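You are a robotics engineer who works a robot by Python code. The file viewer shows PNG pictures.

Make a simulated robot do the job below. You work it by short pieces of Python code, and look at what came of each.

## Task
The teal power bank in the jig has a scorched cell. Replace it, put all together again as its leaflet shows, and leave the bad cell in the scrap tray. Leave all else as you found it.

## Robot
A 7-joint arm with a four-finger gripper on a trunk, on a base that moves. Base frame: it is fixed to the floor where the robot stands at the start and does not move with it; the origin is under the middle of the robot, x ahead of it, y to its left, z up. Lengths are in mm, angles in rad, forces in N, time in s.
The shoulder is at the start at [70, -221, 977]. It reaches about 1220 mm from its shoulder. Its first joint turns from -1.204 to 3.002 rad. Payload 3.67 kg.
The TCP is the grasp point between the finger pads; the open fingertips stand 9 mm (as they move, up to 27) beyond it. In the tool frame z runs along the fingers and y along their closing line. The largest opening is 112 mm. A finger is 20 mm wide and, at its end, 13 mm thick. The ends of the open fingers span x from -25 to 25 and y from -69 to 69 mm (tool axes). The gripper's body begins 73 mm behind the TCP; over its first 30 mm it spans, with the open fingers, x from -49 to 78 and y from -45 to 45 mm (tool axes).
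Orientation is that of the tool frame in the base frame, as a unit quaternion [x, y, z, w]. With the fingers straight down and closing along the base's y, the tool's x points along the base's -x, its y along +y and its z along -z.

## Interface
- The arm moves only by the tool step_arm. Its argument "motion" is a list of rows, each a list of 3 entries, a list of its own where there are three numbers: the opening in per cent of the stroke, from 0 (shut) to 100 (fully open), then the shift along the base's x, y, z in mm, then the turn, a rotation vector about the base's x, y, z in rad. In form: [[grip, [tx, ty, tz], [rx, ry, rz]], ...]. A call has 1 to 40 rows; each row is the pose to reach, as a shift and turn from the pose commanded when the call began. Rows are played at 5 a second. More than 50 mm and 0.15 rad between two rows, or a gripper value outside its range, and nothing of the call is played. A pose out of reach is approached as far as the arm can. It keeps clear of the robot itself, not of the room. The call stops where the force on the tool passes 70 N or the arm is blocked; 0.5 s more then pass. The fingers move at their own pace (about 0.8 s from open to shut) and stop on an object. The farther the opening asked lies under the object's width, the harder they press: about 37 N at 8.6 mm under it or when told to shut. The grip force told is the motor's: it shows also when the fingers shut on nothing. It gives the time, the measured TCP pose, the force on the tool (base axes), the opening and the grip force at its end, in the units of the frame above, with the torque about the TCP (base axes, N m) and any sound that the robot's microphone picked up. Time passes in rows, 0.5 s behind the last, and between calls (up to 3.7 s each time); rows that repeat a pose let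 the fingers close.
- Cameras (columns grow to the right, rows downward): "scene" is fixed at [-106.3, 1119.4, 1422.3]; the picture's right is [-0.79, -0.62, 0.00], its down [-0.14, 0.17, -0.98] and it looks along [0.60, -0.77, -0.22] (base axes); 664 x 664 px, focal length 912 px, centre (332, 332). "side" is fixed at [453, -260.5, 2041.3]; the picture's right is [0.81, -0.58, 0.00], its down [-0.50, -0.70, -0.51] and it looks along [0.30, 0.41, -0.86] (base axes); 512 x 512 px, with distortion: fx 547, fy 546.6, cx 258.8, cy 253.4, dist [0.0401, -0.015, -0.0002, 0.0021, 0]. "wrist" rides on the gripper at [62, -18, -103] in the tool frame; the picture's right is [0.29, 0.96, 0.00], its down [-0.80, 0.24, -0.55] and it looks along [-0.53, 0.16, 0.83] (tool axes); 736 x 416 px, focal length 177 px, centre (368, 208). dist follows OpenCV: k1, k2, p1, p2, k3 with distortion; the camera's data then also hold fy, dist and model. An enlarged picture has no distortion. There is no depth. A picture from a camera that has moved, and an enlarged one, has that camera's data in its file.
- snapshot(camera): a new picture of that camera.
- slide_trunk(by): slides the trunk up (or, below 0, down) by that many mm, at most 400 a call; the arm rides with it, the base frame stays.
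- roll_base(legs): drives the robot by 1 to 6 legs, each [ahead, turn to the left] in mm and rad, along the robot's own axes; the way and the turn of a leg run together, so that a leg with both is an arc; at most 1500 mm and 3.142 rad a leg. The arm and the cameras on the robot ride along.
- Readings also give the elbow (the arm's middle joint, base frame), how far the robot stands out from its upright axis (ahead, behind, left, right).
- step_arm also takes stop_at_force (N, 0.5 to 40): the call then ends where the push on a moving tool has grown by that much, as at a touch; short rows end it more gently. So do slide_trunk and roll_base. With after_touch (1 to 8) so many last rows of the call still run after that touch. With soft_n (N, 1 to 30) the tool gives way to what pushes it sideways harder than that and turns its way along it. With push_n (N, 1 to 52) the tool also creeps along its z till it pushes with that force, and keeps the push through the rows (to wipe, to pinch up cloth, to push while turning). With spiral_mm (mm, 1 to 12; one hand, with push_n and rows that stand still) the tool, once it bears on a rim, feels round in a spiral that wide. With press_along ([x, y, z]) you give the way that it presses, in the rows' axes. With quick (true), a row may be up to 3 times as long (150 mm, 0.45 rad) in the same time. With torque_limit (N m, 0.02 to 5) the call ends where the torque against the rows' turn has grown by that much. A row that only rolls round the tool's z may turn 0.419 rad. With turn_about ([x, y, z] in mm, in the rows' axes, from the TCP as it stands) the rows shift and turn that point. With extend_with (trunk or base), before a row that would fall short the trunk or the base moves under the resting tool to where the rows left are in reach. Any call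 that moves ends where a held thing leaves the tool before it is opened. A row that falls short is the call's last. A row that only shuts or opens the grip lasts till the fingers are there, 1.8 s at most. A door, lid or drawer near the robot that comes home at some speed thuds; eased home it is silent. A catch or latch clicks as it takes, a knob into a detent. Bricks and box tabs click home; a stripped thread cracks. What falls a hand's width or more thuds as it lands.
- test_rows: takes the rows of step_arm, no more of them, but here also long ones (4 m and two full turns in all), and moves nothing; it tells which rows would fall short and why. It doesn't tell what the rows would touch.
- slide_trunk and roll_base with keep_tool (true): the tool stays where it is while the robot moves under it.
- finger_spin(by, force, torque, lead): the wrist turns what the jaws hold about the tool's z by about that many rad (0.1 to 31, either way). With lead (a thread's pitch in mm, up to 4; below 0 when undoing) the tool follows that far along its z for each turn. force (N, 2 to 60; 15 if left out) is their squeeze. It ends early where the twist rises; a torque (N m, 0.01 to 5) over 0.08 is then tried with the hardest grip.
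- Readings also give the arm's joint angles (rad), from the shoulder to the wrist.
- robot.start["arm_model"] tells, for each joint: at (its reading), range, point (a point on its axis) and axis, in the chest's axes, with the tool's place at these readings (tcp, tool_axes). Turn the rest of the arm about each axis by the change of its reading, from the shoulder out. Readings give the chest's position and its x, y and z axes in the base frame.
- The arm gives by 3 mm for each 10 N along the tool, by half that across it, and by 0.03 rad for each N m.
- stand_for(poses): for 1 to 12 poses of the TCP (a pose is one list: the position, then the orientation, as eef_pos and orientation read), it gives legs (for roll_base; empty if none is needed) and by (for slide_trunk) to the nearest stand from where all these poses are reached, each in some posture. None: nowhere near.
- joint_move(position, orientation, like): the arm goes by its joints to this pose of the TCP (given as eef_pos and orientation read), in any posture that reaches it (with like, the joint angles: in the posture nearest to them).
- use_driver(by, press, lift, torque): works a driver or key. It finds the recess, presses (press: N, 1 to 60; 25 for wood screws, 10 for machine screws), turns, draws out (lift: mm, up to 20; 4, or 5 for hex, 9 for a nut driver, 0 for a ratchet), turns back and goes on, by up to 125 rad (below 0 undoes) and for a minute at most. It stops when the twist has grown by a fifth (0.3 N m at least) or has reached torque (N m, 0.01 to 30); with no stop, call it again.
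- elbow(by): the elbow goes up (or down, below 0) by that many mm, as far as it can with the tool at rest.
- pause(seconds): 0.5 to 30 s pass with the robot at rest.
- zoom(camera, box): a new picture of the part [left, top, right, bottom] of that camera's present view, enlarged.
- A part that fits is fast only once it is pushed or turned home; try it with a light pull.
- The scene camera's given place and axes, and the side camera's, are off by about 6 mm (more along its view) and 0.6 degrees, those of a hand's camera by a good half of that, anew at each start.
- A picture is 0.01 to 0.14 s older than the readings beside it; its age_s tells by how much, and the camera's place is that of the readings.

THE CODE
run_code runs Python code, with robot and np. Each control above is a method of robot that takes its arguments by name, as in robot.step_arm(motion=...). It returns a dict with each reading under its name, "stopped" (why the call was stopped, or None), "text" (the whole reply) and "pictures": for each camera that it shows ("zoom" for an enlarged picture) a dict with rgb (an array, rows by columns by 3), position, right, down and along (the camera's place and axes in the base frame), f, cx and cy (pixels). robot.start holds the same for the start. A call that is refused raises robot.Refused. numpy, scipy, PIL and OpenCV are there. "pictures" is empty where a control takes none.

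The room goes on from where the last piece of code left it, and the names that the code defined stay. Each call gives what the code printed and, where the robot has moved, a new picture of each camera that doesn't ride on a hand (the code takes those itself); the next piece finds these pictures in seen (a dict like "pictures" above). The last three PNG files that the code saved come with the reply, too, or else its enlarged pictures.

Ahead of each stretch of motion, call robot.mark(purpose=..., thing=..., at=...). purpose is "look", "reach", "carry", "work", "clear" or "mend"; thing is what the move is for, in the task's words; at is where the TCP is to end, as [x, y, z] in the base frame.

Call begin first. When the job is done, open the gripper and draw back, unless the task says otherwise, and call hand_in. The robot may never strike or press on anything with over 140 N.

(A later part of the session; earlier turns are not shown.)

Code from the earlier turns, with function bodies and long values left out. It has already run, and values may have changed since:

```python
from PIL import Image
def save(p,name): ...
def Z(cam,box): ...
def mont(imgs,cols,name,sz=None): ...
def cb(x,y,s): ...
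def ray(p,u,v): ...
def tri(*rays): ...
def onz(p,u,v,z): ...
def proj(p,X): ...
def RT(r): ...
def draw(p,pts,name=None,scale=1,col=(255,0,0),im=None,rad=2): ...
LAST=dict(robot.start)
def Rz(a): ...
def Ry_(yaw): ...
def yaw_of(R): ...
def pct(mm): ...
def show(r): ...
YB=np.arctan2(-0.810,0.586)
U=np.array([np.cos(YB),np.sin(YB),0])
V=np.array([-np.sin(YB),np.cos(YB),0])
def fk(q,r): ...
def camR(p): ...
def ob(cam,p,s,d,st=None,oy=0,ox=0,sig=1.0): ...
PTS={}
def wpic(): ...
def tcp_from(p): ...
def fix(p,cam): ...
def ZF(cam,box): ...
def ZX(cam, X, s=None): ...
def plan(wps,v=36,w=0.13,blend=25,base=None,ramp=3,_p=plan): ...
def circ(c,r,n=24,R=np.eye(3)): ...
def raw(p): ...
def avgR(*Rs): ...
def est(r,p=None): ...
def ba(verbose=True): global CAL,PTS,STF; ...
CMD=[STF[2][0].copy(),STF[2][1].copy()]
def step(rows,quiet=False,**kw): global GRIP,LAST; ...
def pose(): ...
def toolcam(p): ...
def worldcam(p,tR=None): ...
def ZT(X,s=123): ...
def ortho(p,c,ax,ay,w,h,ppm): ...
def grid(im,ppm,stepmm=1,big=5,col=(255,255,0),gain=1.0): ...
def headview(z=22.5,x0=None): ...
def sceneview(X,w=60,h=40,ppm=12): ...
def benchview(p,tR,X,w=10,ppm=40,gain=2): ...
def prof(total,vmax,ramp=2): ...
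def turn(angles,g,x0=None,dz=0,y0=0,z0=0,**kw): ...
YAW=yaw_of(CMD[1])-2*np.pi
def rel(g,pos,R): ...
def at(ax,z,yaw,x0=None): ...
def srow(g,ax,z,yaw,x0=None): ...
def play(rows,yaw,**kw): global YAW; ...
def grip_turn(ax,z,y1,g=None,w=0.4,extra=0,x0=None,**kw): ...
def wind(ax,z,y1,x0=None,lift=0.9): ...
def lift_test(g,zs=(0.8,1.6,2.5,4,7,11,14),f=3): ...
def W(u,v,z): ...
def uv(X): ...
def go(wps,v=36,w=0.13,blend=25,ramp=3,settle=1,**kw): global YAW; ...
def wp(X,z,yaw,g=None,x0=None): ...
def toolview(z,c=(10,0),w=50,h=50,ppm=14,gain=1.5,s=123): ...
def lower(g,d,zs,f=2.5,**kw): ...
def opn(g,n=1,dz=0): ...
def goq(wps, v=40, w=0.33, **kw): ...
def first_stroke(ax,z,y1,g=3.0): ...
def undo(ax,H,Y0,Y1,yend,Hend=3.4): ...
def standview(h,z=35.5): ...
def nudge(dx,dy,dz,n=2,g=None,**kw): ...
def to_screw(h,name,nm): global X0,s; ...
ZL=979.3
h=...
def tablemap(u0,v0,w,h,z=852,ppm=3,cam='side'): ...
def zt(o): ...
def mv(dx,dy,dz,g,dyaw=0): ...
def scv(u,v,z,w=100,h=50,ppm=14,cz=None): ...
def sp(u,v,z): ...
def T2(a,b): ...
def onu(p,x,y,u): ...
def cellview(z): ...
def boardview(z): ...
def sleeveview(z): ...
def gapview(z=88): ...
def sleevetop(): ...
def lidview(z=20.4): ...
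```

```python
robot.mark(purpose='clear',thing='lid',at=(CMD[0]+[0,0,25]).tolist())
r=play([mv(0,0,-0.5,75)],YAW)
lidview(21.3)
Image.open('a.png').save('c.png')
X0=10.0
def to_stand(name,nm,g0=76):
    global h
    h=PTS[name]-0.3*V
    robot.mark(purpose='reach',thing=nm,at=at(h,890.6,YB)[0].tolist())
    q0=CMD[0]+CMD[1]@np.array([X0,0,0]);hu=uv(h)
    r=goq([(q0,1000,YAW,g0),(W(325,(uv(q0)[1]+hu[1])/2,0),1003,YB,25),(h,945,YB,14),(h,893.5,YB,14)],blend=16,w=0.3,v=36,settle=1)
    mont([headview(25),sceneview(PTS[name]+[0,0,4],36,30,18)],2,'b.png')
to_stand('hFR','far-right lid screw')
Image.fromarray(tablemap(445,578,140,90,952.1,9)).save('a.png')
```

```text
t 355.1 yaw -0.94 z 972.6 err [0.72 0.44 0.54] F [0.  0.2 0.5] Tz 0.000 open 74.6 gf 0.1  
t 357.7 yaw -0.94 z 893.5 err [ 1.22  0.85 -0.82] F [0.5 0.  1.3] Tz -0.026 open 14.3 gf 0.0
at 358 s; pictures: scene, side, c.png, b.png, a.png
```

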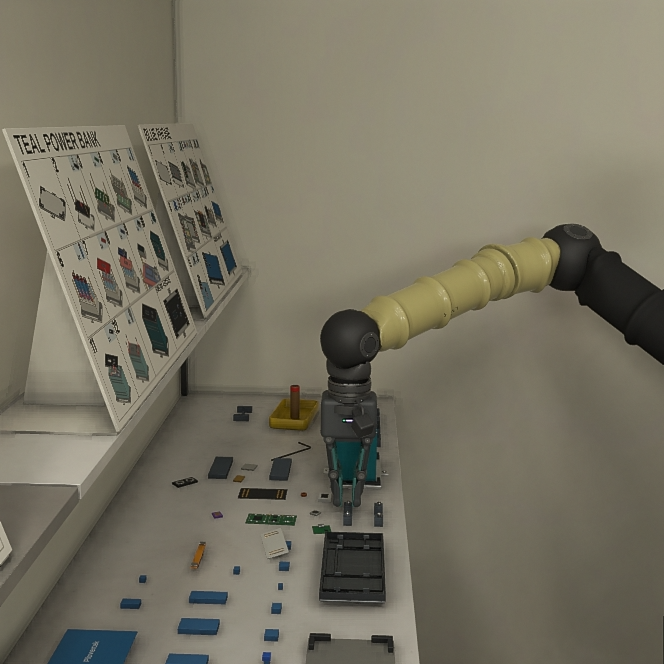

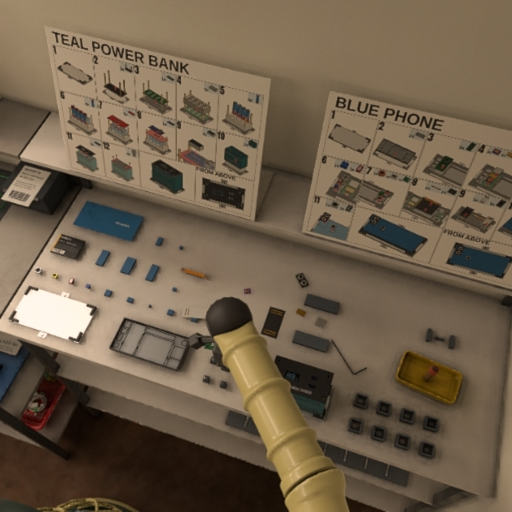

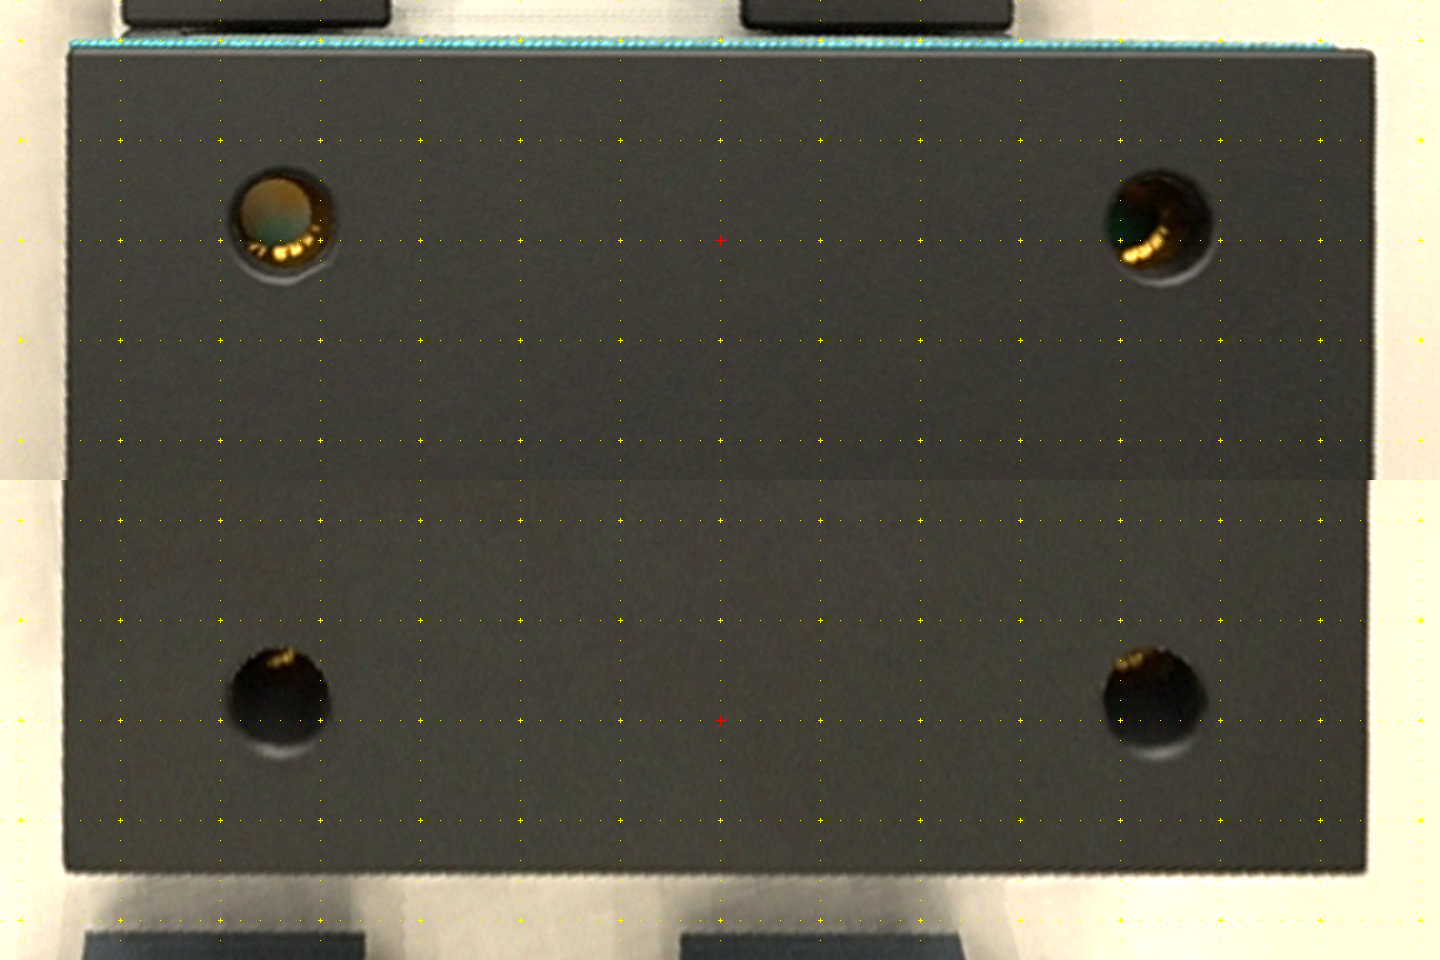

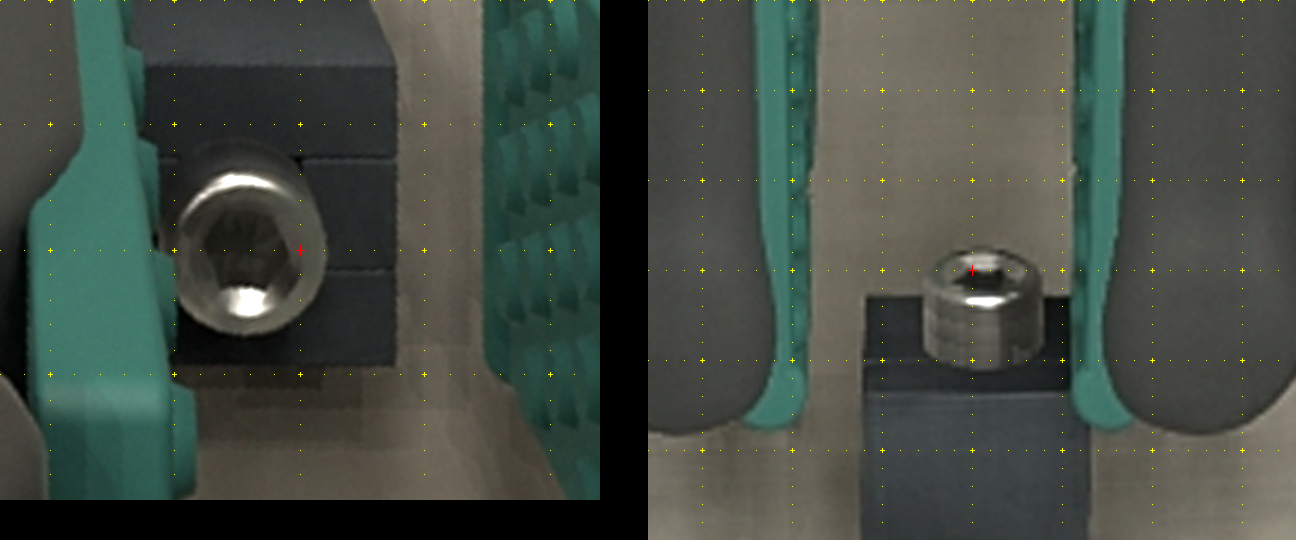

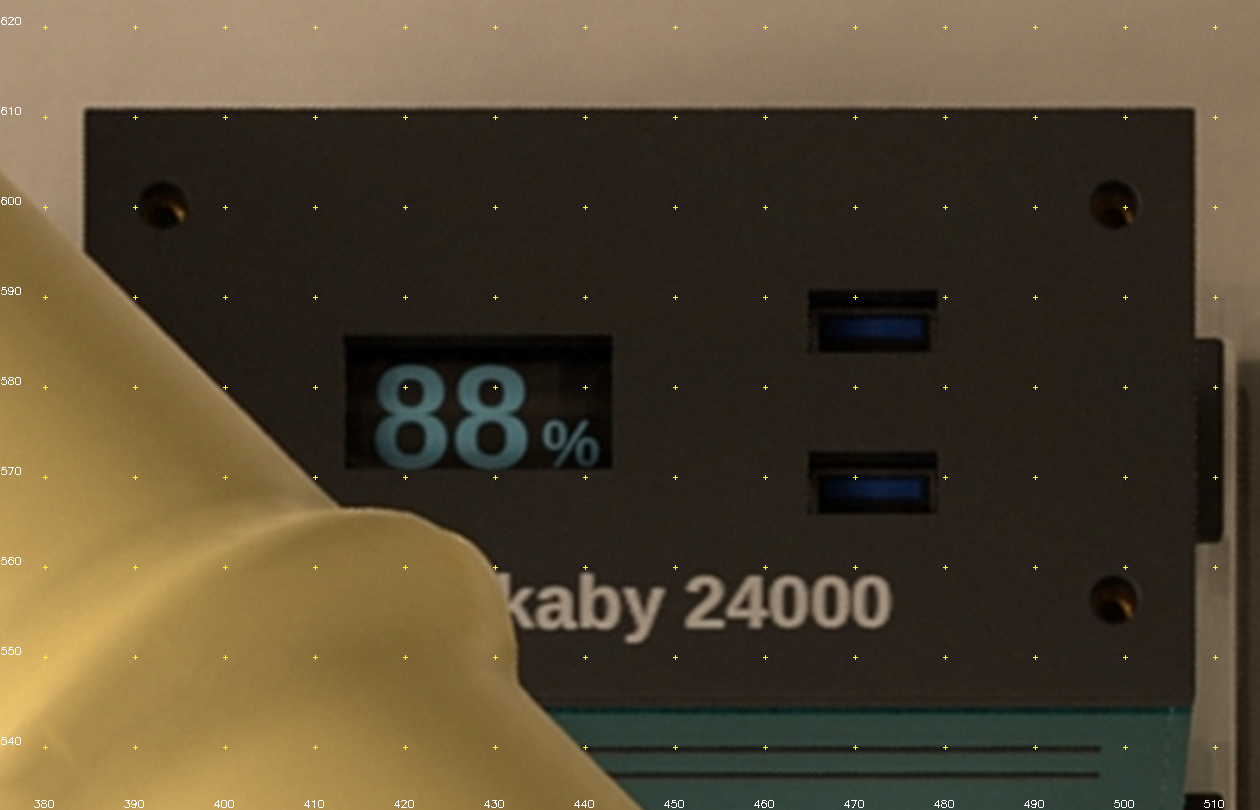

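```python
HO={'FL':W(392.9,599.9,952.1),'FR':W(498.5,599.8,952.1),'NR':W(498.5,556.0,952.1),'NL':W(392.9,555.9,952.1)}
def pick_screw(dx,dy,dz,hole,nm):
    r=play([mv(dx,dy,dz*0.7,10),mv(dx,dy,dz,3.5),mv(dx,dy,dz,3.5),mv(dx,dy,dz,3.5)],YAW)
    if r['opening']<5: return
    X=HO[hole];robot.mark(purpose='carry',thing=nm,at=at(X,981.6,YB)[0].tolist())
    r=play([mv(0,0,z,3.5) for z in(1.5,4.5,10)],YAW)
    q0=CMD[0]+CMD[1]@np.array([X0,0,0])
    r=go([wp(q0,950,YB),wp(W(325,(uv(q0)[1]+uv(X)[1])/2,0),1004,YB),wp(X,1006,YB),wp(X,989,YB)],blend=14,settle=2)
    holeview(hole)
def holeview(hole,z=36.5):
    mont([toolview(z,(X0,0),30,36,20,gain=2.2),sceneview(HO[hole]+[0,0,3],36,36,20)],2,'a.png')
pick_screw(0,-2.0,-2.2,'FR','far-right lid screw')
```

```text
t 358.6 yaw -0.94 z 891.3 err [1.48 0.55 0.04] F [ 0.8 -1.1  3.3] Tz 0.000 open 6.4 gf 9.9  
t 359.7 yaw -0.94 z 901.3 err [ 2.11  0.24 -0.49] F [-0.2  1.3 -0.6] Tz -0.014 open 6.4 gf 9.9  
t 362.7 yaw -0.94 z 989.0 err [ 0.03  0.59 -0.25] F [ 0.3 -0.1  0.5] Tz -0.008 open 6.4 gf 9.6
at 363 s; pictures: scene, side, a.png
```

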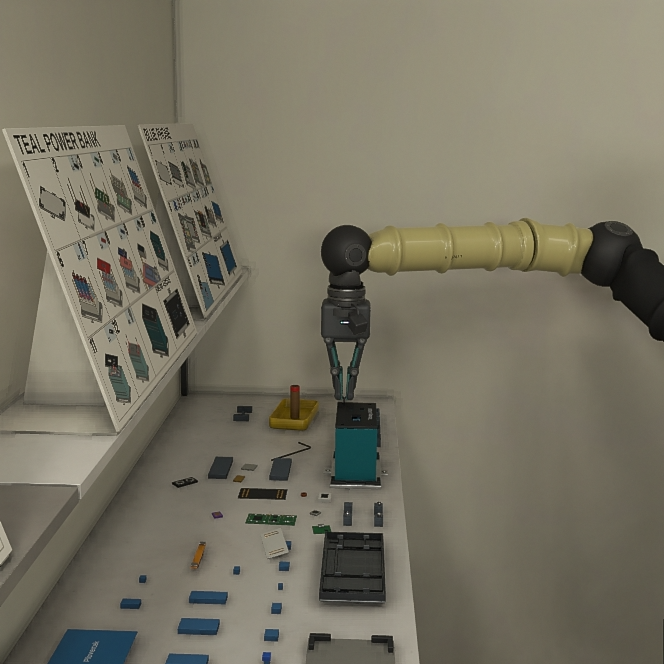

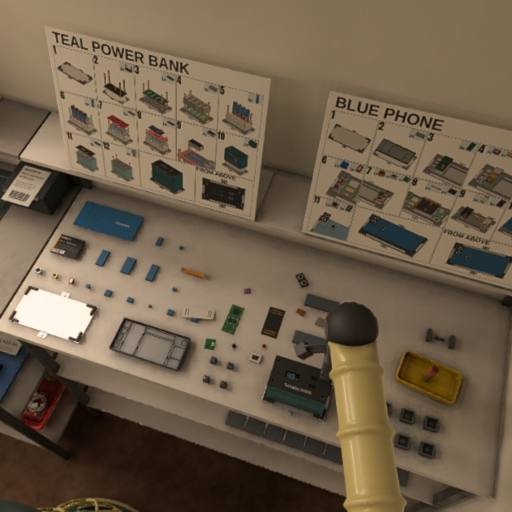

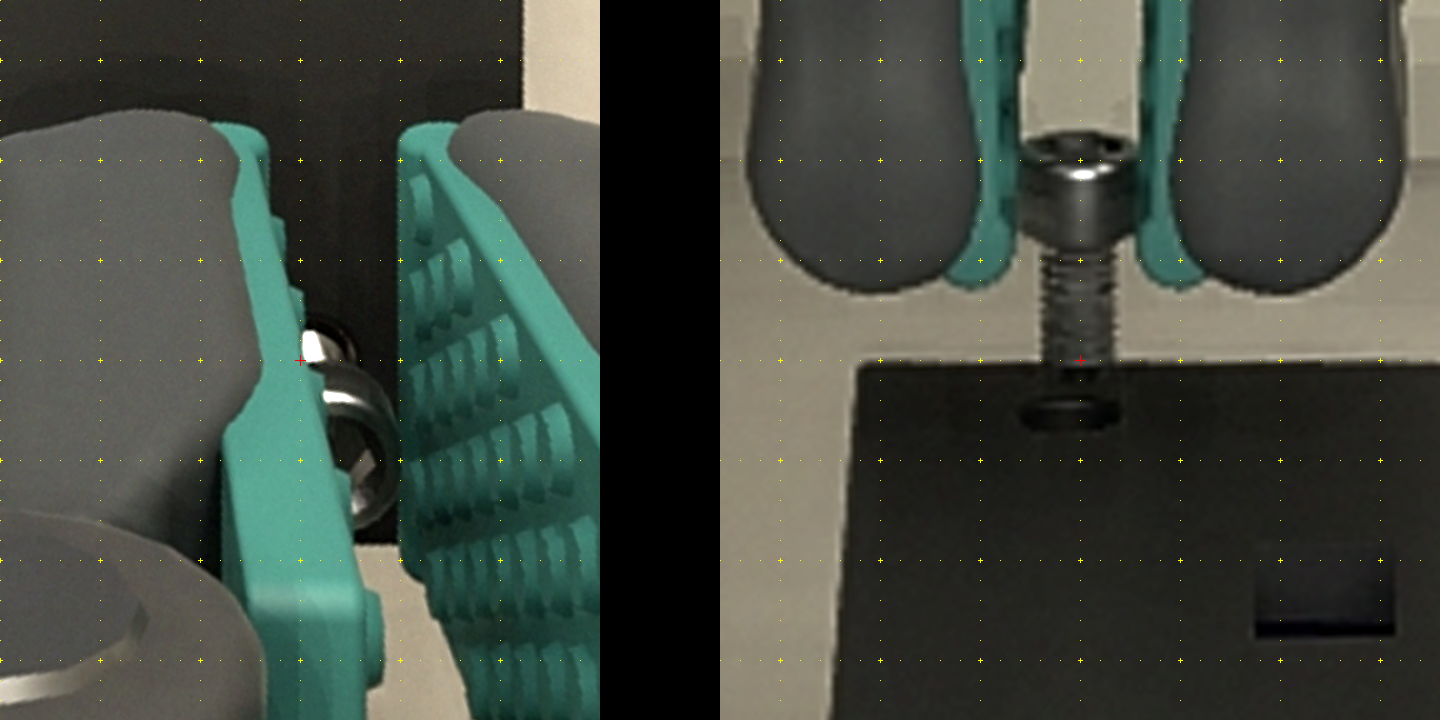

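```python
z0=CMD[0][2]
r=lower(3.5,CMD[1]@np.array([-0.65,0.2,0]),(0.6,1.8,3,4.2,5.2,6.1,7,7.9),f=3)
print(z0-CMD[0][2]);holeview('FR',30.5)
```

```text
t 364.3 yaw -0.94 z 986.7 err [0. 0. 0.] F [0.4 0.4 2.4] Tz 0.026 open 6.4 gf 10.8 stopped in row 6: the force on the tool changed by as much as was asked; the commanded pose now lies on the row's line, as far along as the tool got ["stopped in row 6: the force on the tool changed by as much as was asked; the commanded pose now lies on the row's line, as far along as the tool got"]
2.2709943090940214
at 364 s; pictures: scene, side, a.png
```

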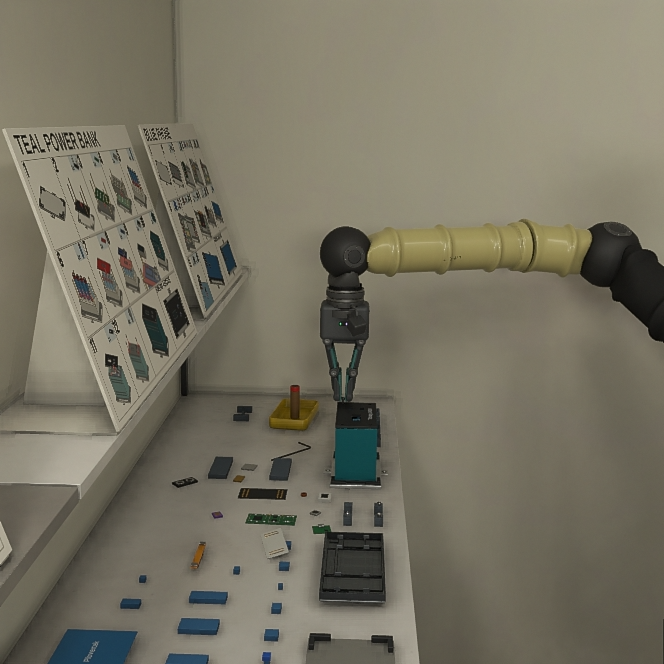

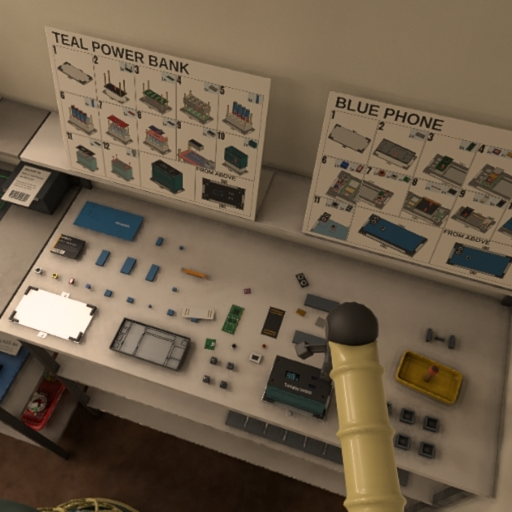

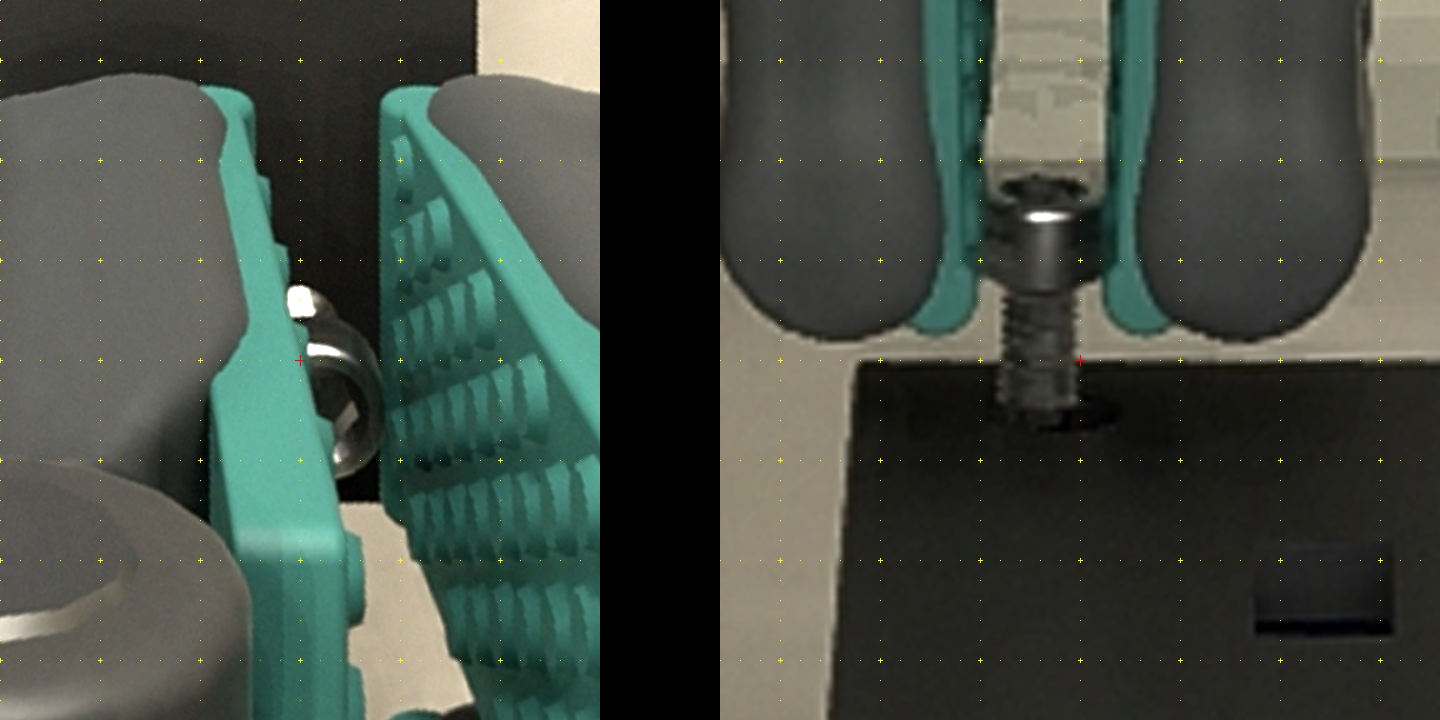

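```python
robot.mark(purpose='mend',thing='far-right lid screw',at=at(HO['FR'],987.5,YB)[0].tolist())
r=play([mv(0,0,1.3,3.5),mv(0,-1.7,1.3,3.5)],YAW)
holeview('FR',35)
```

```text
t 365.1 yaw -0.94 z 988.0 err [-0.7   0.   -0.02] F [ 0.3  0.6 -0.3] Tz -0.004 open 6.4 gf 10.7
at 365 s; pictures: scene, side, a.png
```

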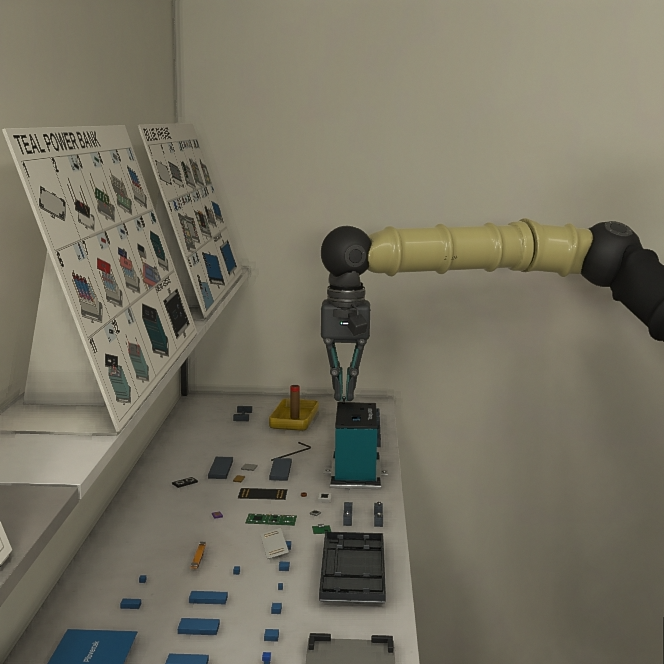

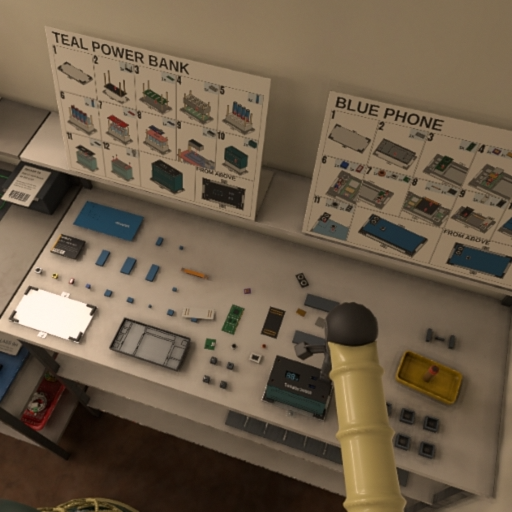

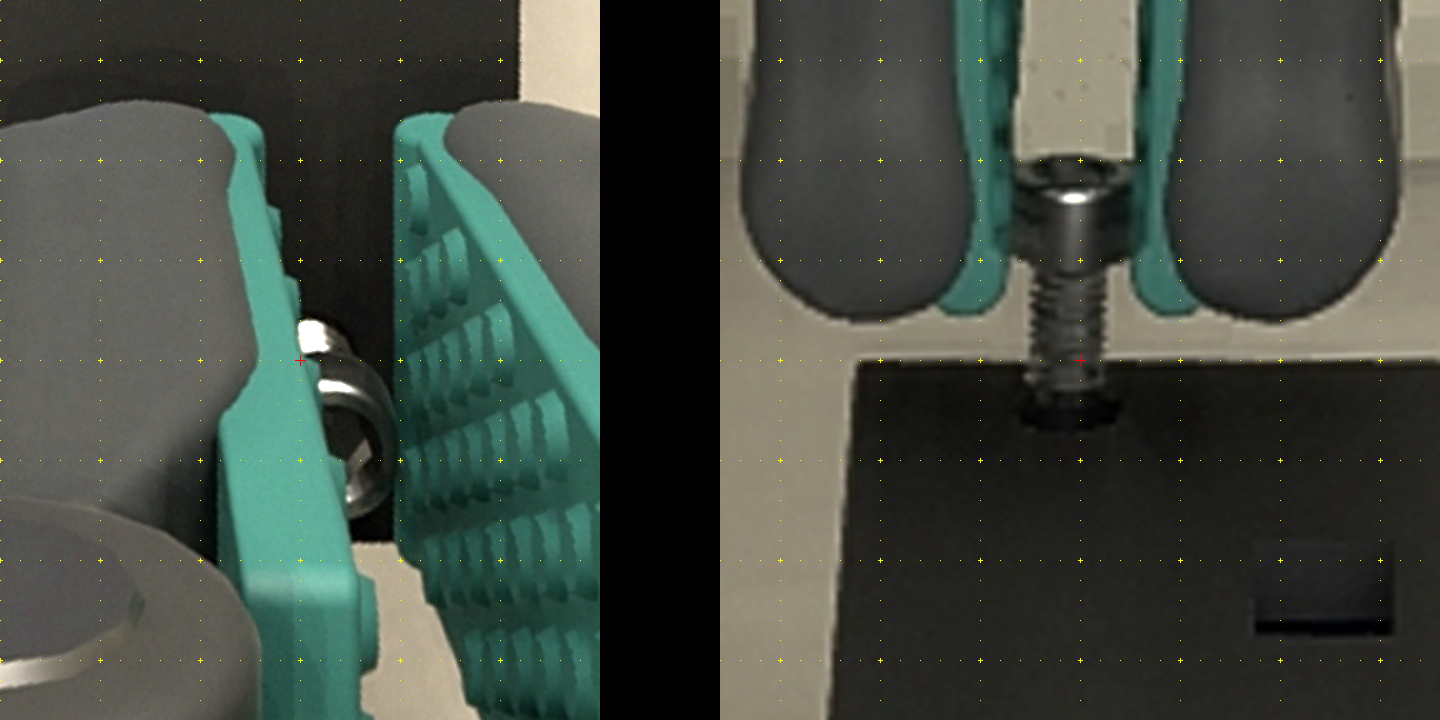

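```python
robot.mark(purpose='carry',thing='far-right lid screw',at=at(HO['FR'],982.5,YB)[0].tolist())
z0=CMD[0][2]
r=lower(3.5,CMD[1]@np.array([-0.4,-0.45,0]),(1.6,3.6,4.8,5.5),f=4)
print(z0-CMD[0][2]);holeview('FR',30.5)
```

```text
t 366.2 yaw -0.94 z 982.5 err [-1.16  0.13  0.05] F [ 0.5  1.2 -0.4] Tz 0.031 open 6.4 gf 10.3  
5.501073875804082
at 366 s; pictures: scene, side, a.png
```

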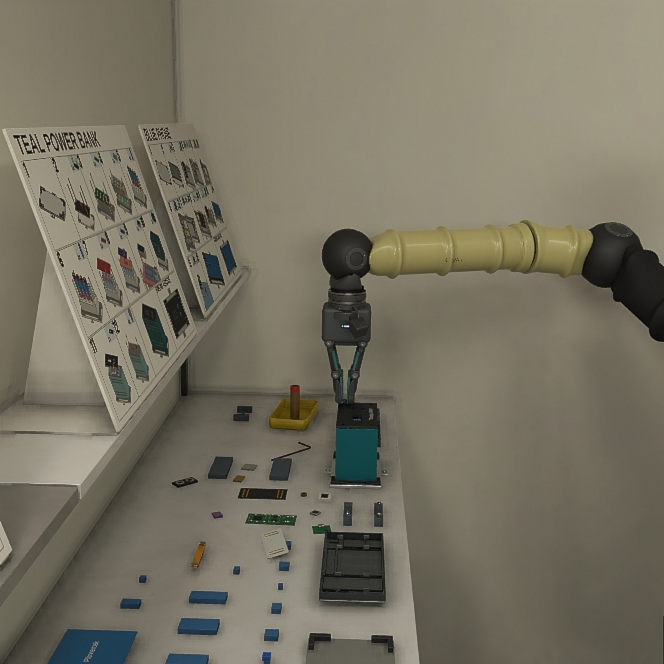

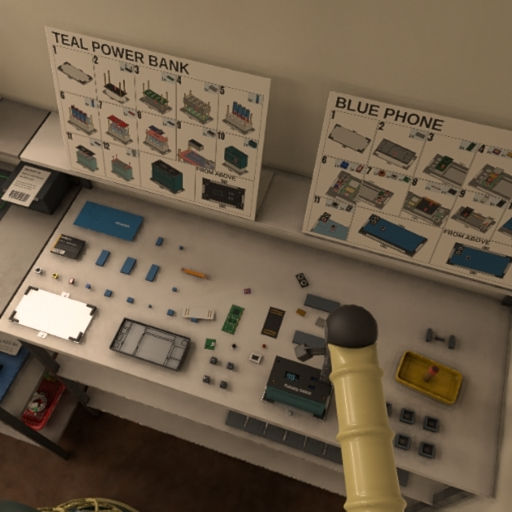

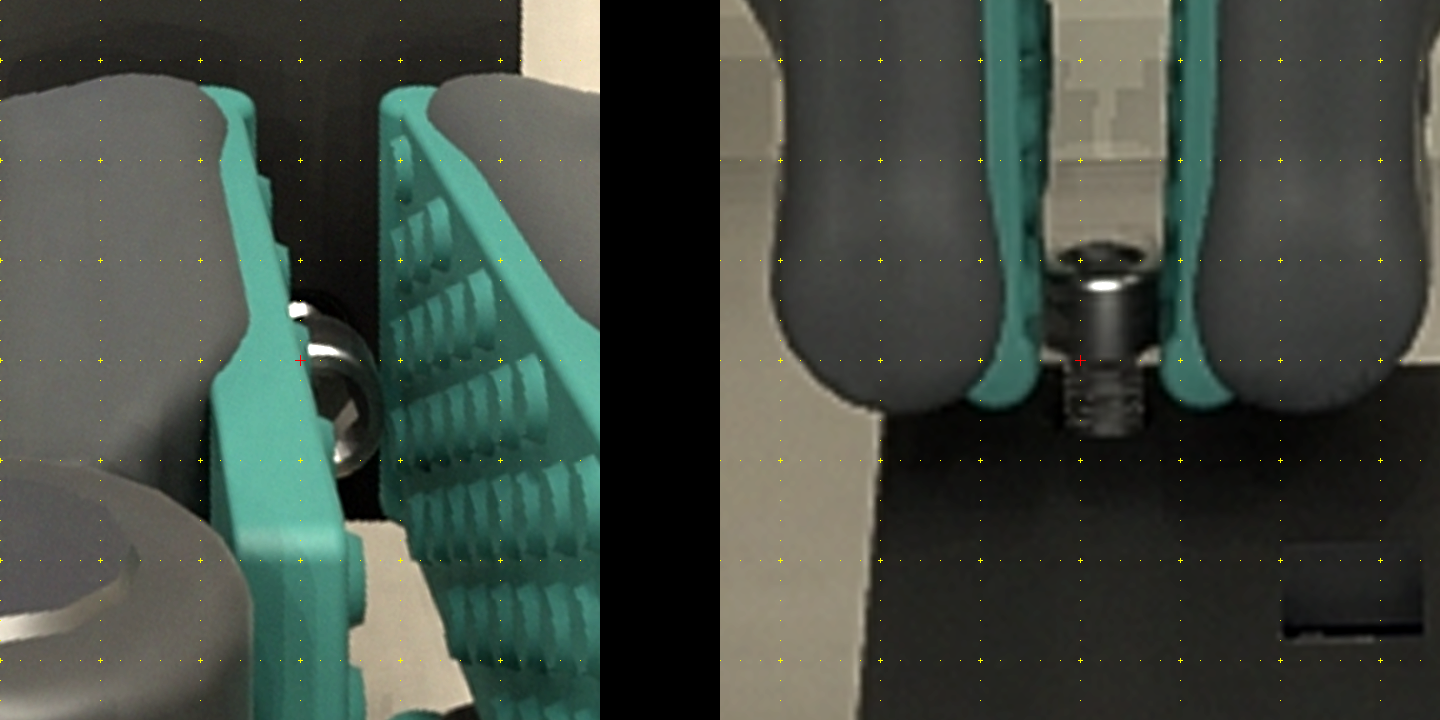

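```python
r=play([mv(0.1,1.2,0,3.5)],YAW)
holeview('FR',30.8)
```

```text
t 366.7 yaw -0.94 z 982.5 err [-1.65 -0.26 -0.31] F [-2.7  0.3  0.2] Tz 0.030 open 6.4 gf 10.1
at 367 s; pictures: scene, side, a.png
```

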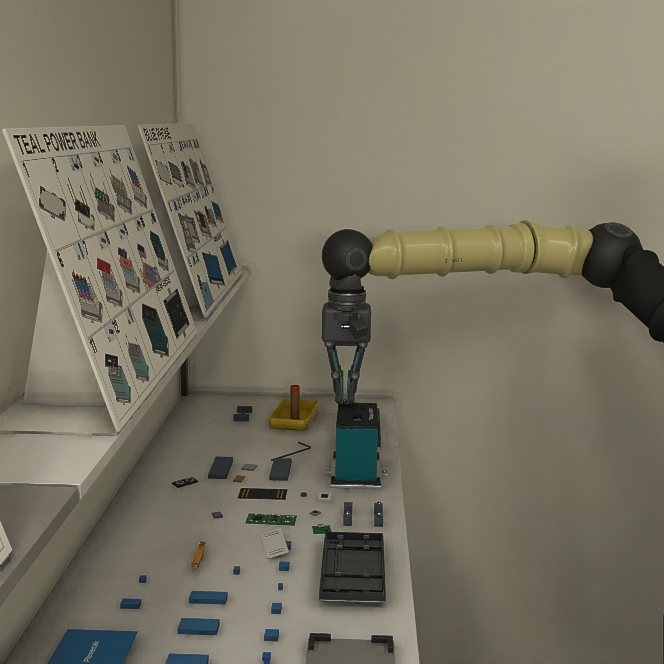

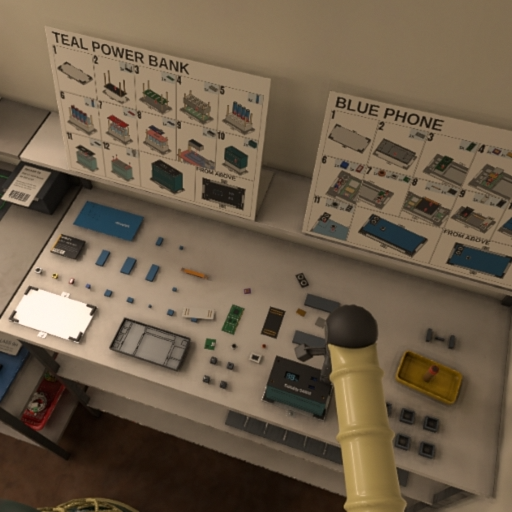

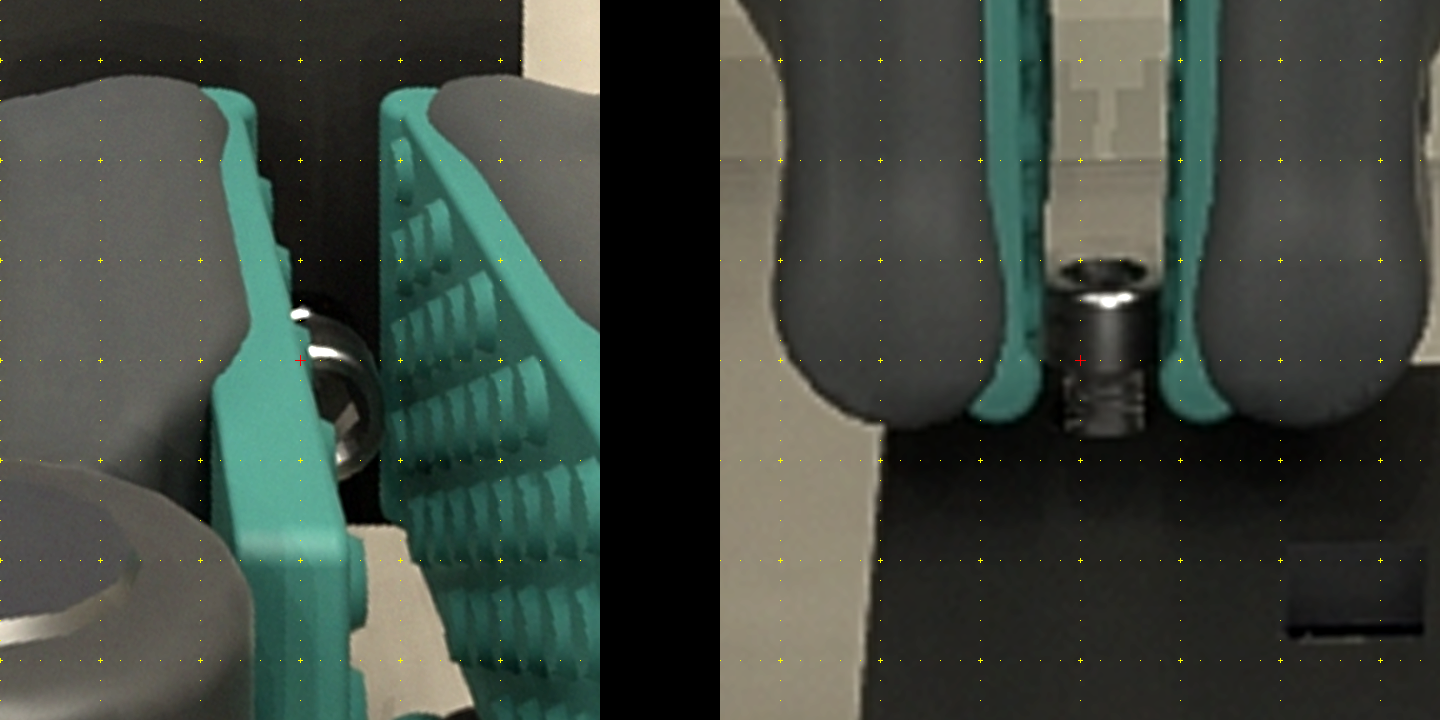

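```python
a=tablemap(445,578,140,90,952.1,9)
Image.fromarray(a).save('a.png')
holeview('FR'); import shutil; shutil.copy('a.png','c.png'); Image.fromarray(a).save('a.png')
mont([ZF('scene',cb(356,445,111)),ZF('side',cb(298,385,90))],2,'b.png')
print(LAST['contact_force'],LAST['ft_torque'])
```

```text
[-2.7, 0.3, 0.2] [-0.04, 0.05, 0.05]
at 367 s; pictures: c.png, a.png, b.png
```

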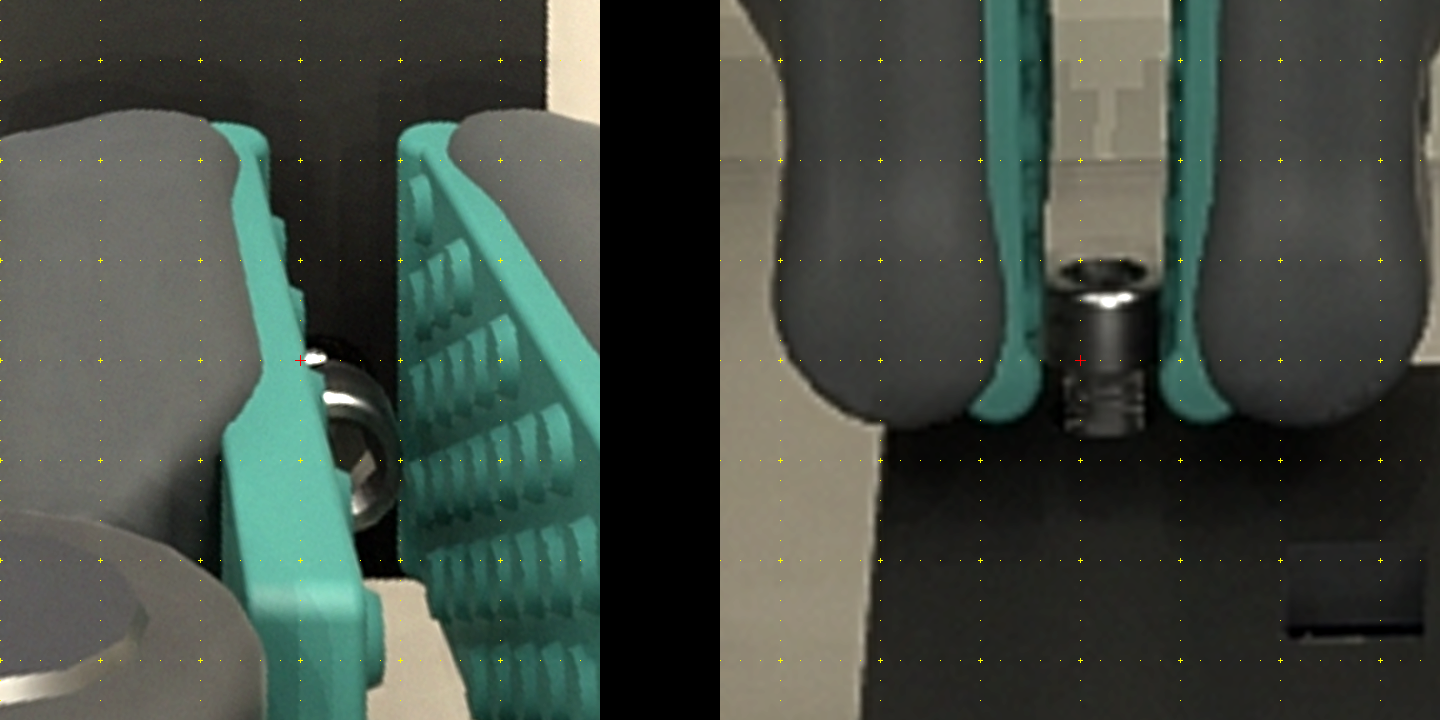

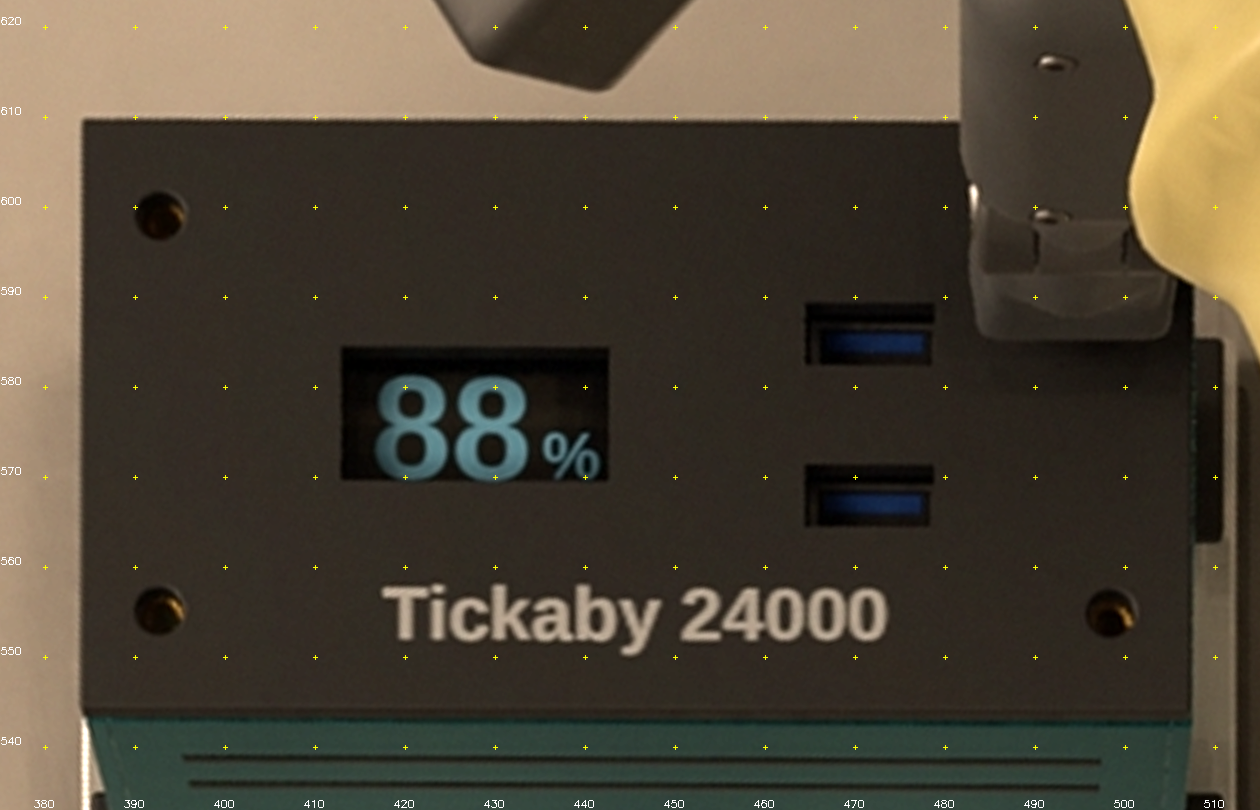

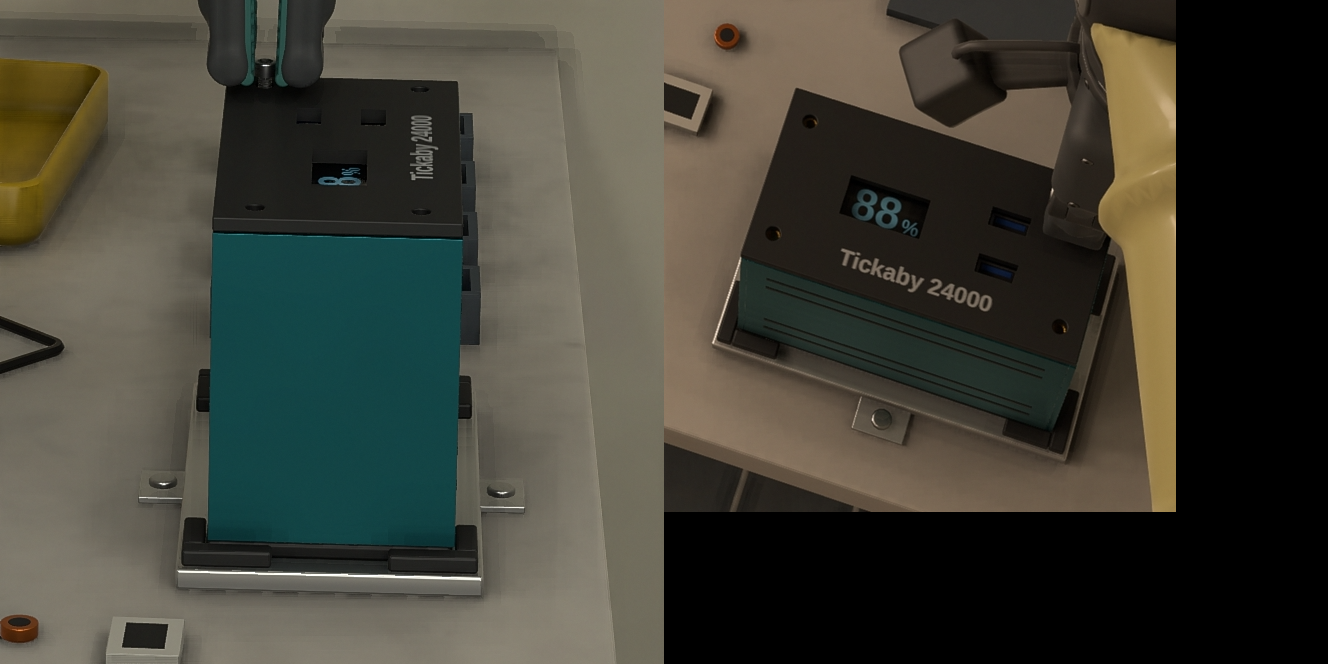

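```python
ims=[]
for k,(u,v) in {'FL':(392.7,599.6),'NL':(392.7,555.65),'NR':(498.2,555.7)}.items():
    c=W(u,v,952.1);p=ZX('side',c)
    ims.append(grid(ortho(p,c,U,-V,12,12,45),45,gain=2.5))
mont(ims,3,'a.png')
mont([scv(385,578,862,110,40,14),scv(385,578,945,110,40,14)],1,'b.png')
print(ZL)
```

```text
979.3
at 367 s; pictures: a.png, b.png
```

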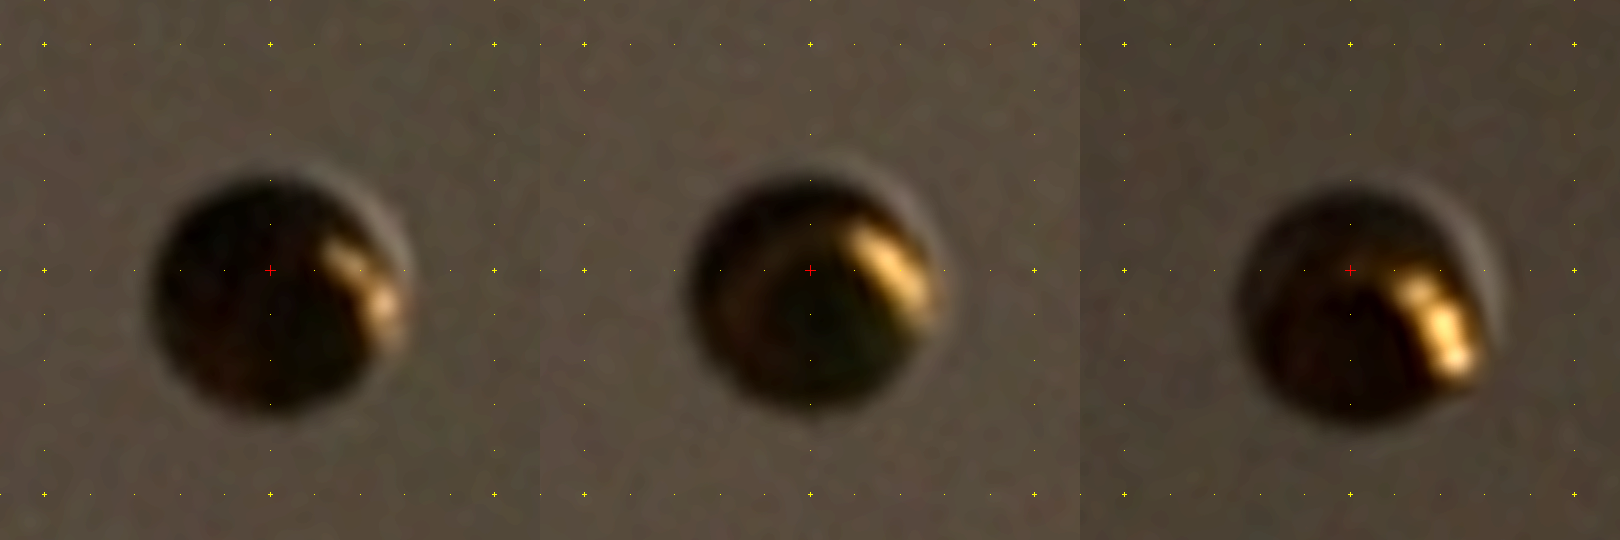

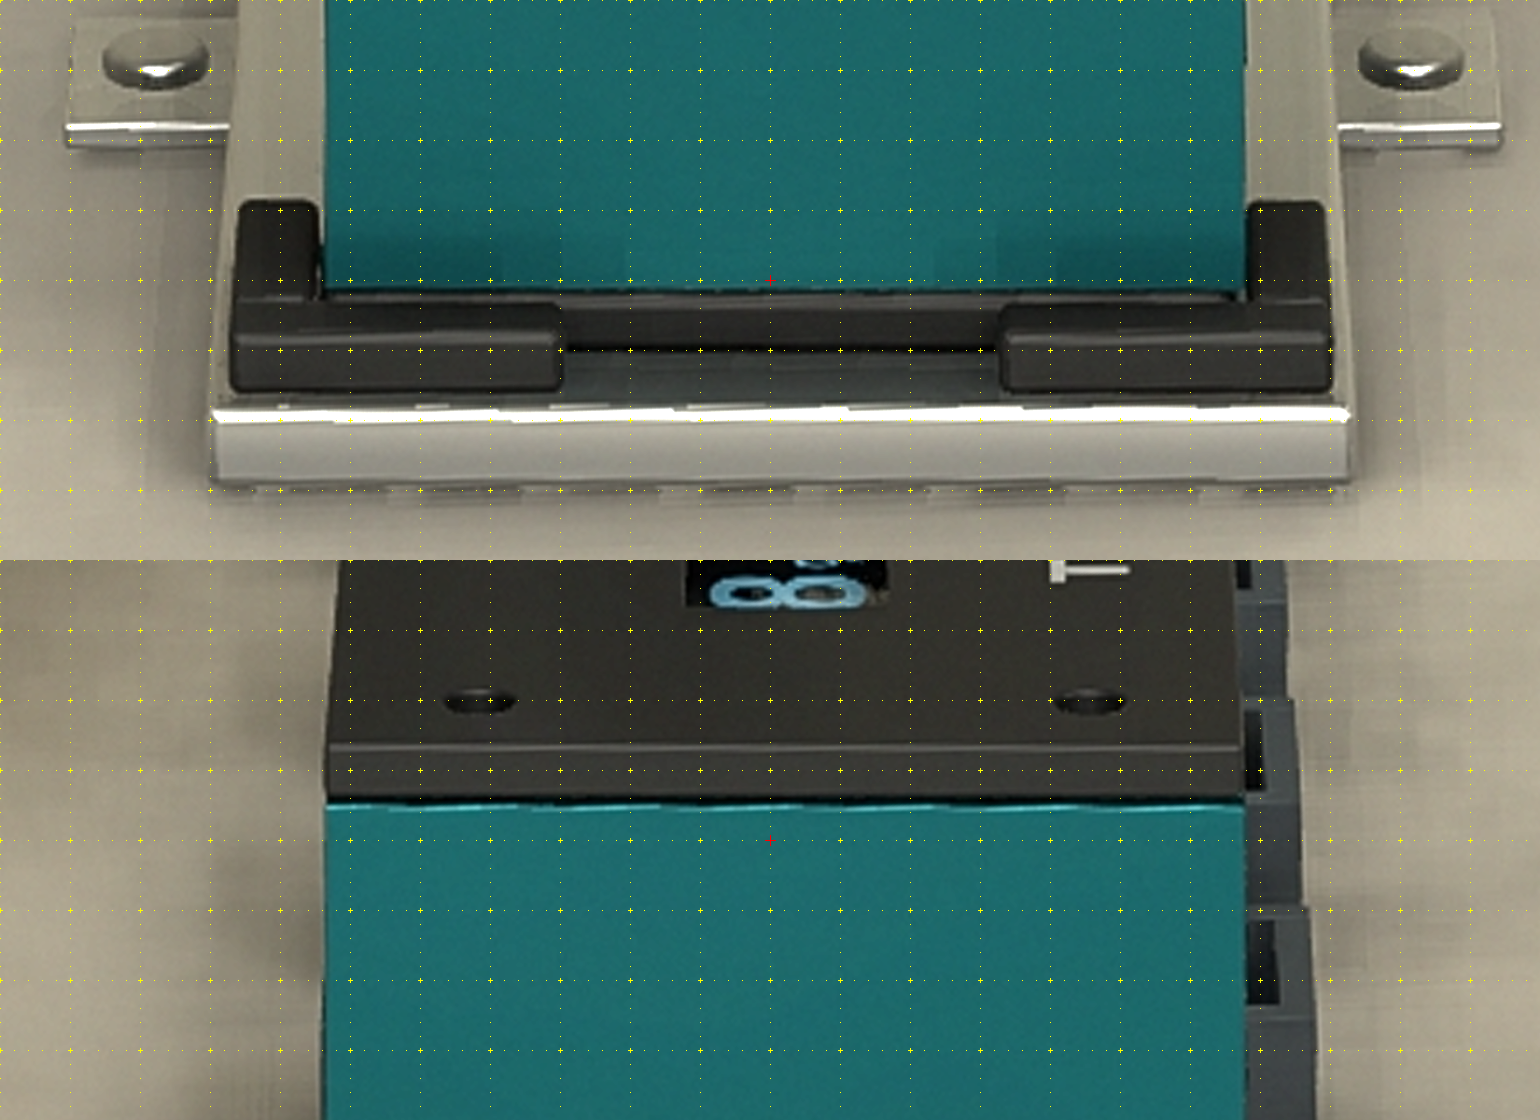

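```python
mont([headview(23),sceneview(PTS['sFR'],40,30,16)],2,'a.png')
print(uv(CMD[0]+CMD[1]@np.array([10.6,0,0])), uv(PTS['sFR']), uv(HO['FR']))
r=robot.pause(seconds=0.5) if False else None
```

```text
[499.35 600.4  982.51] [498.51 599.11 955.87] [498.5 599.8 952.1]
at 367 s; pictures: a.png
```

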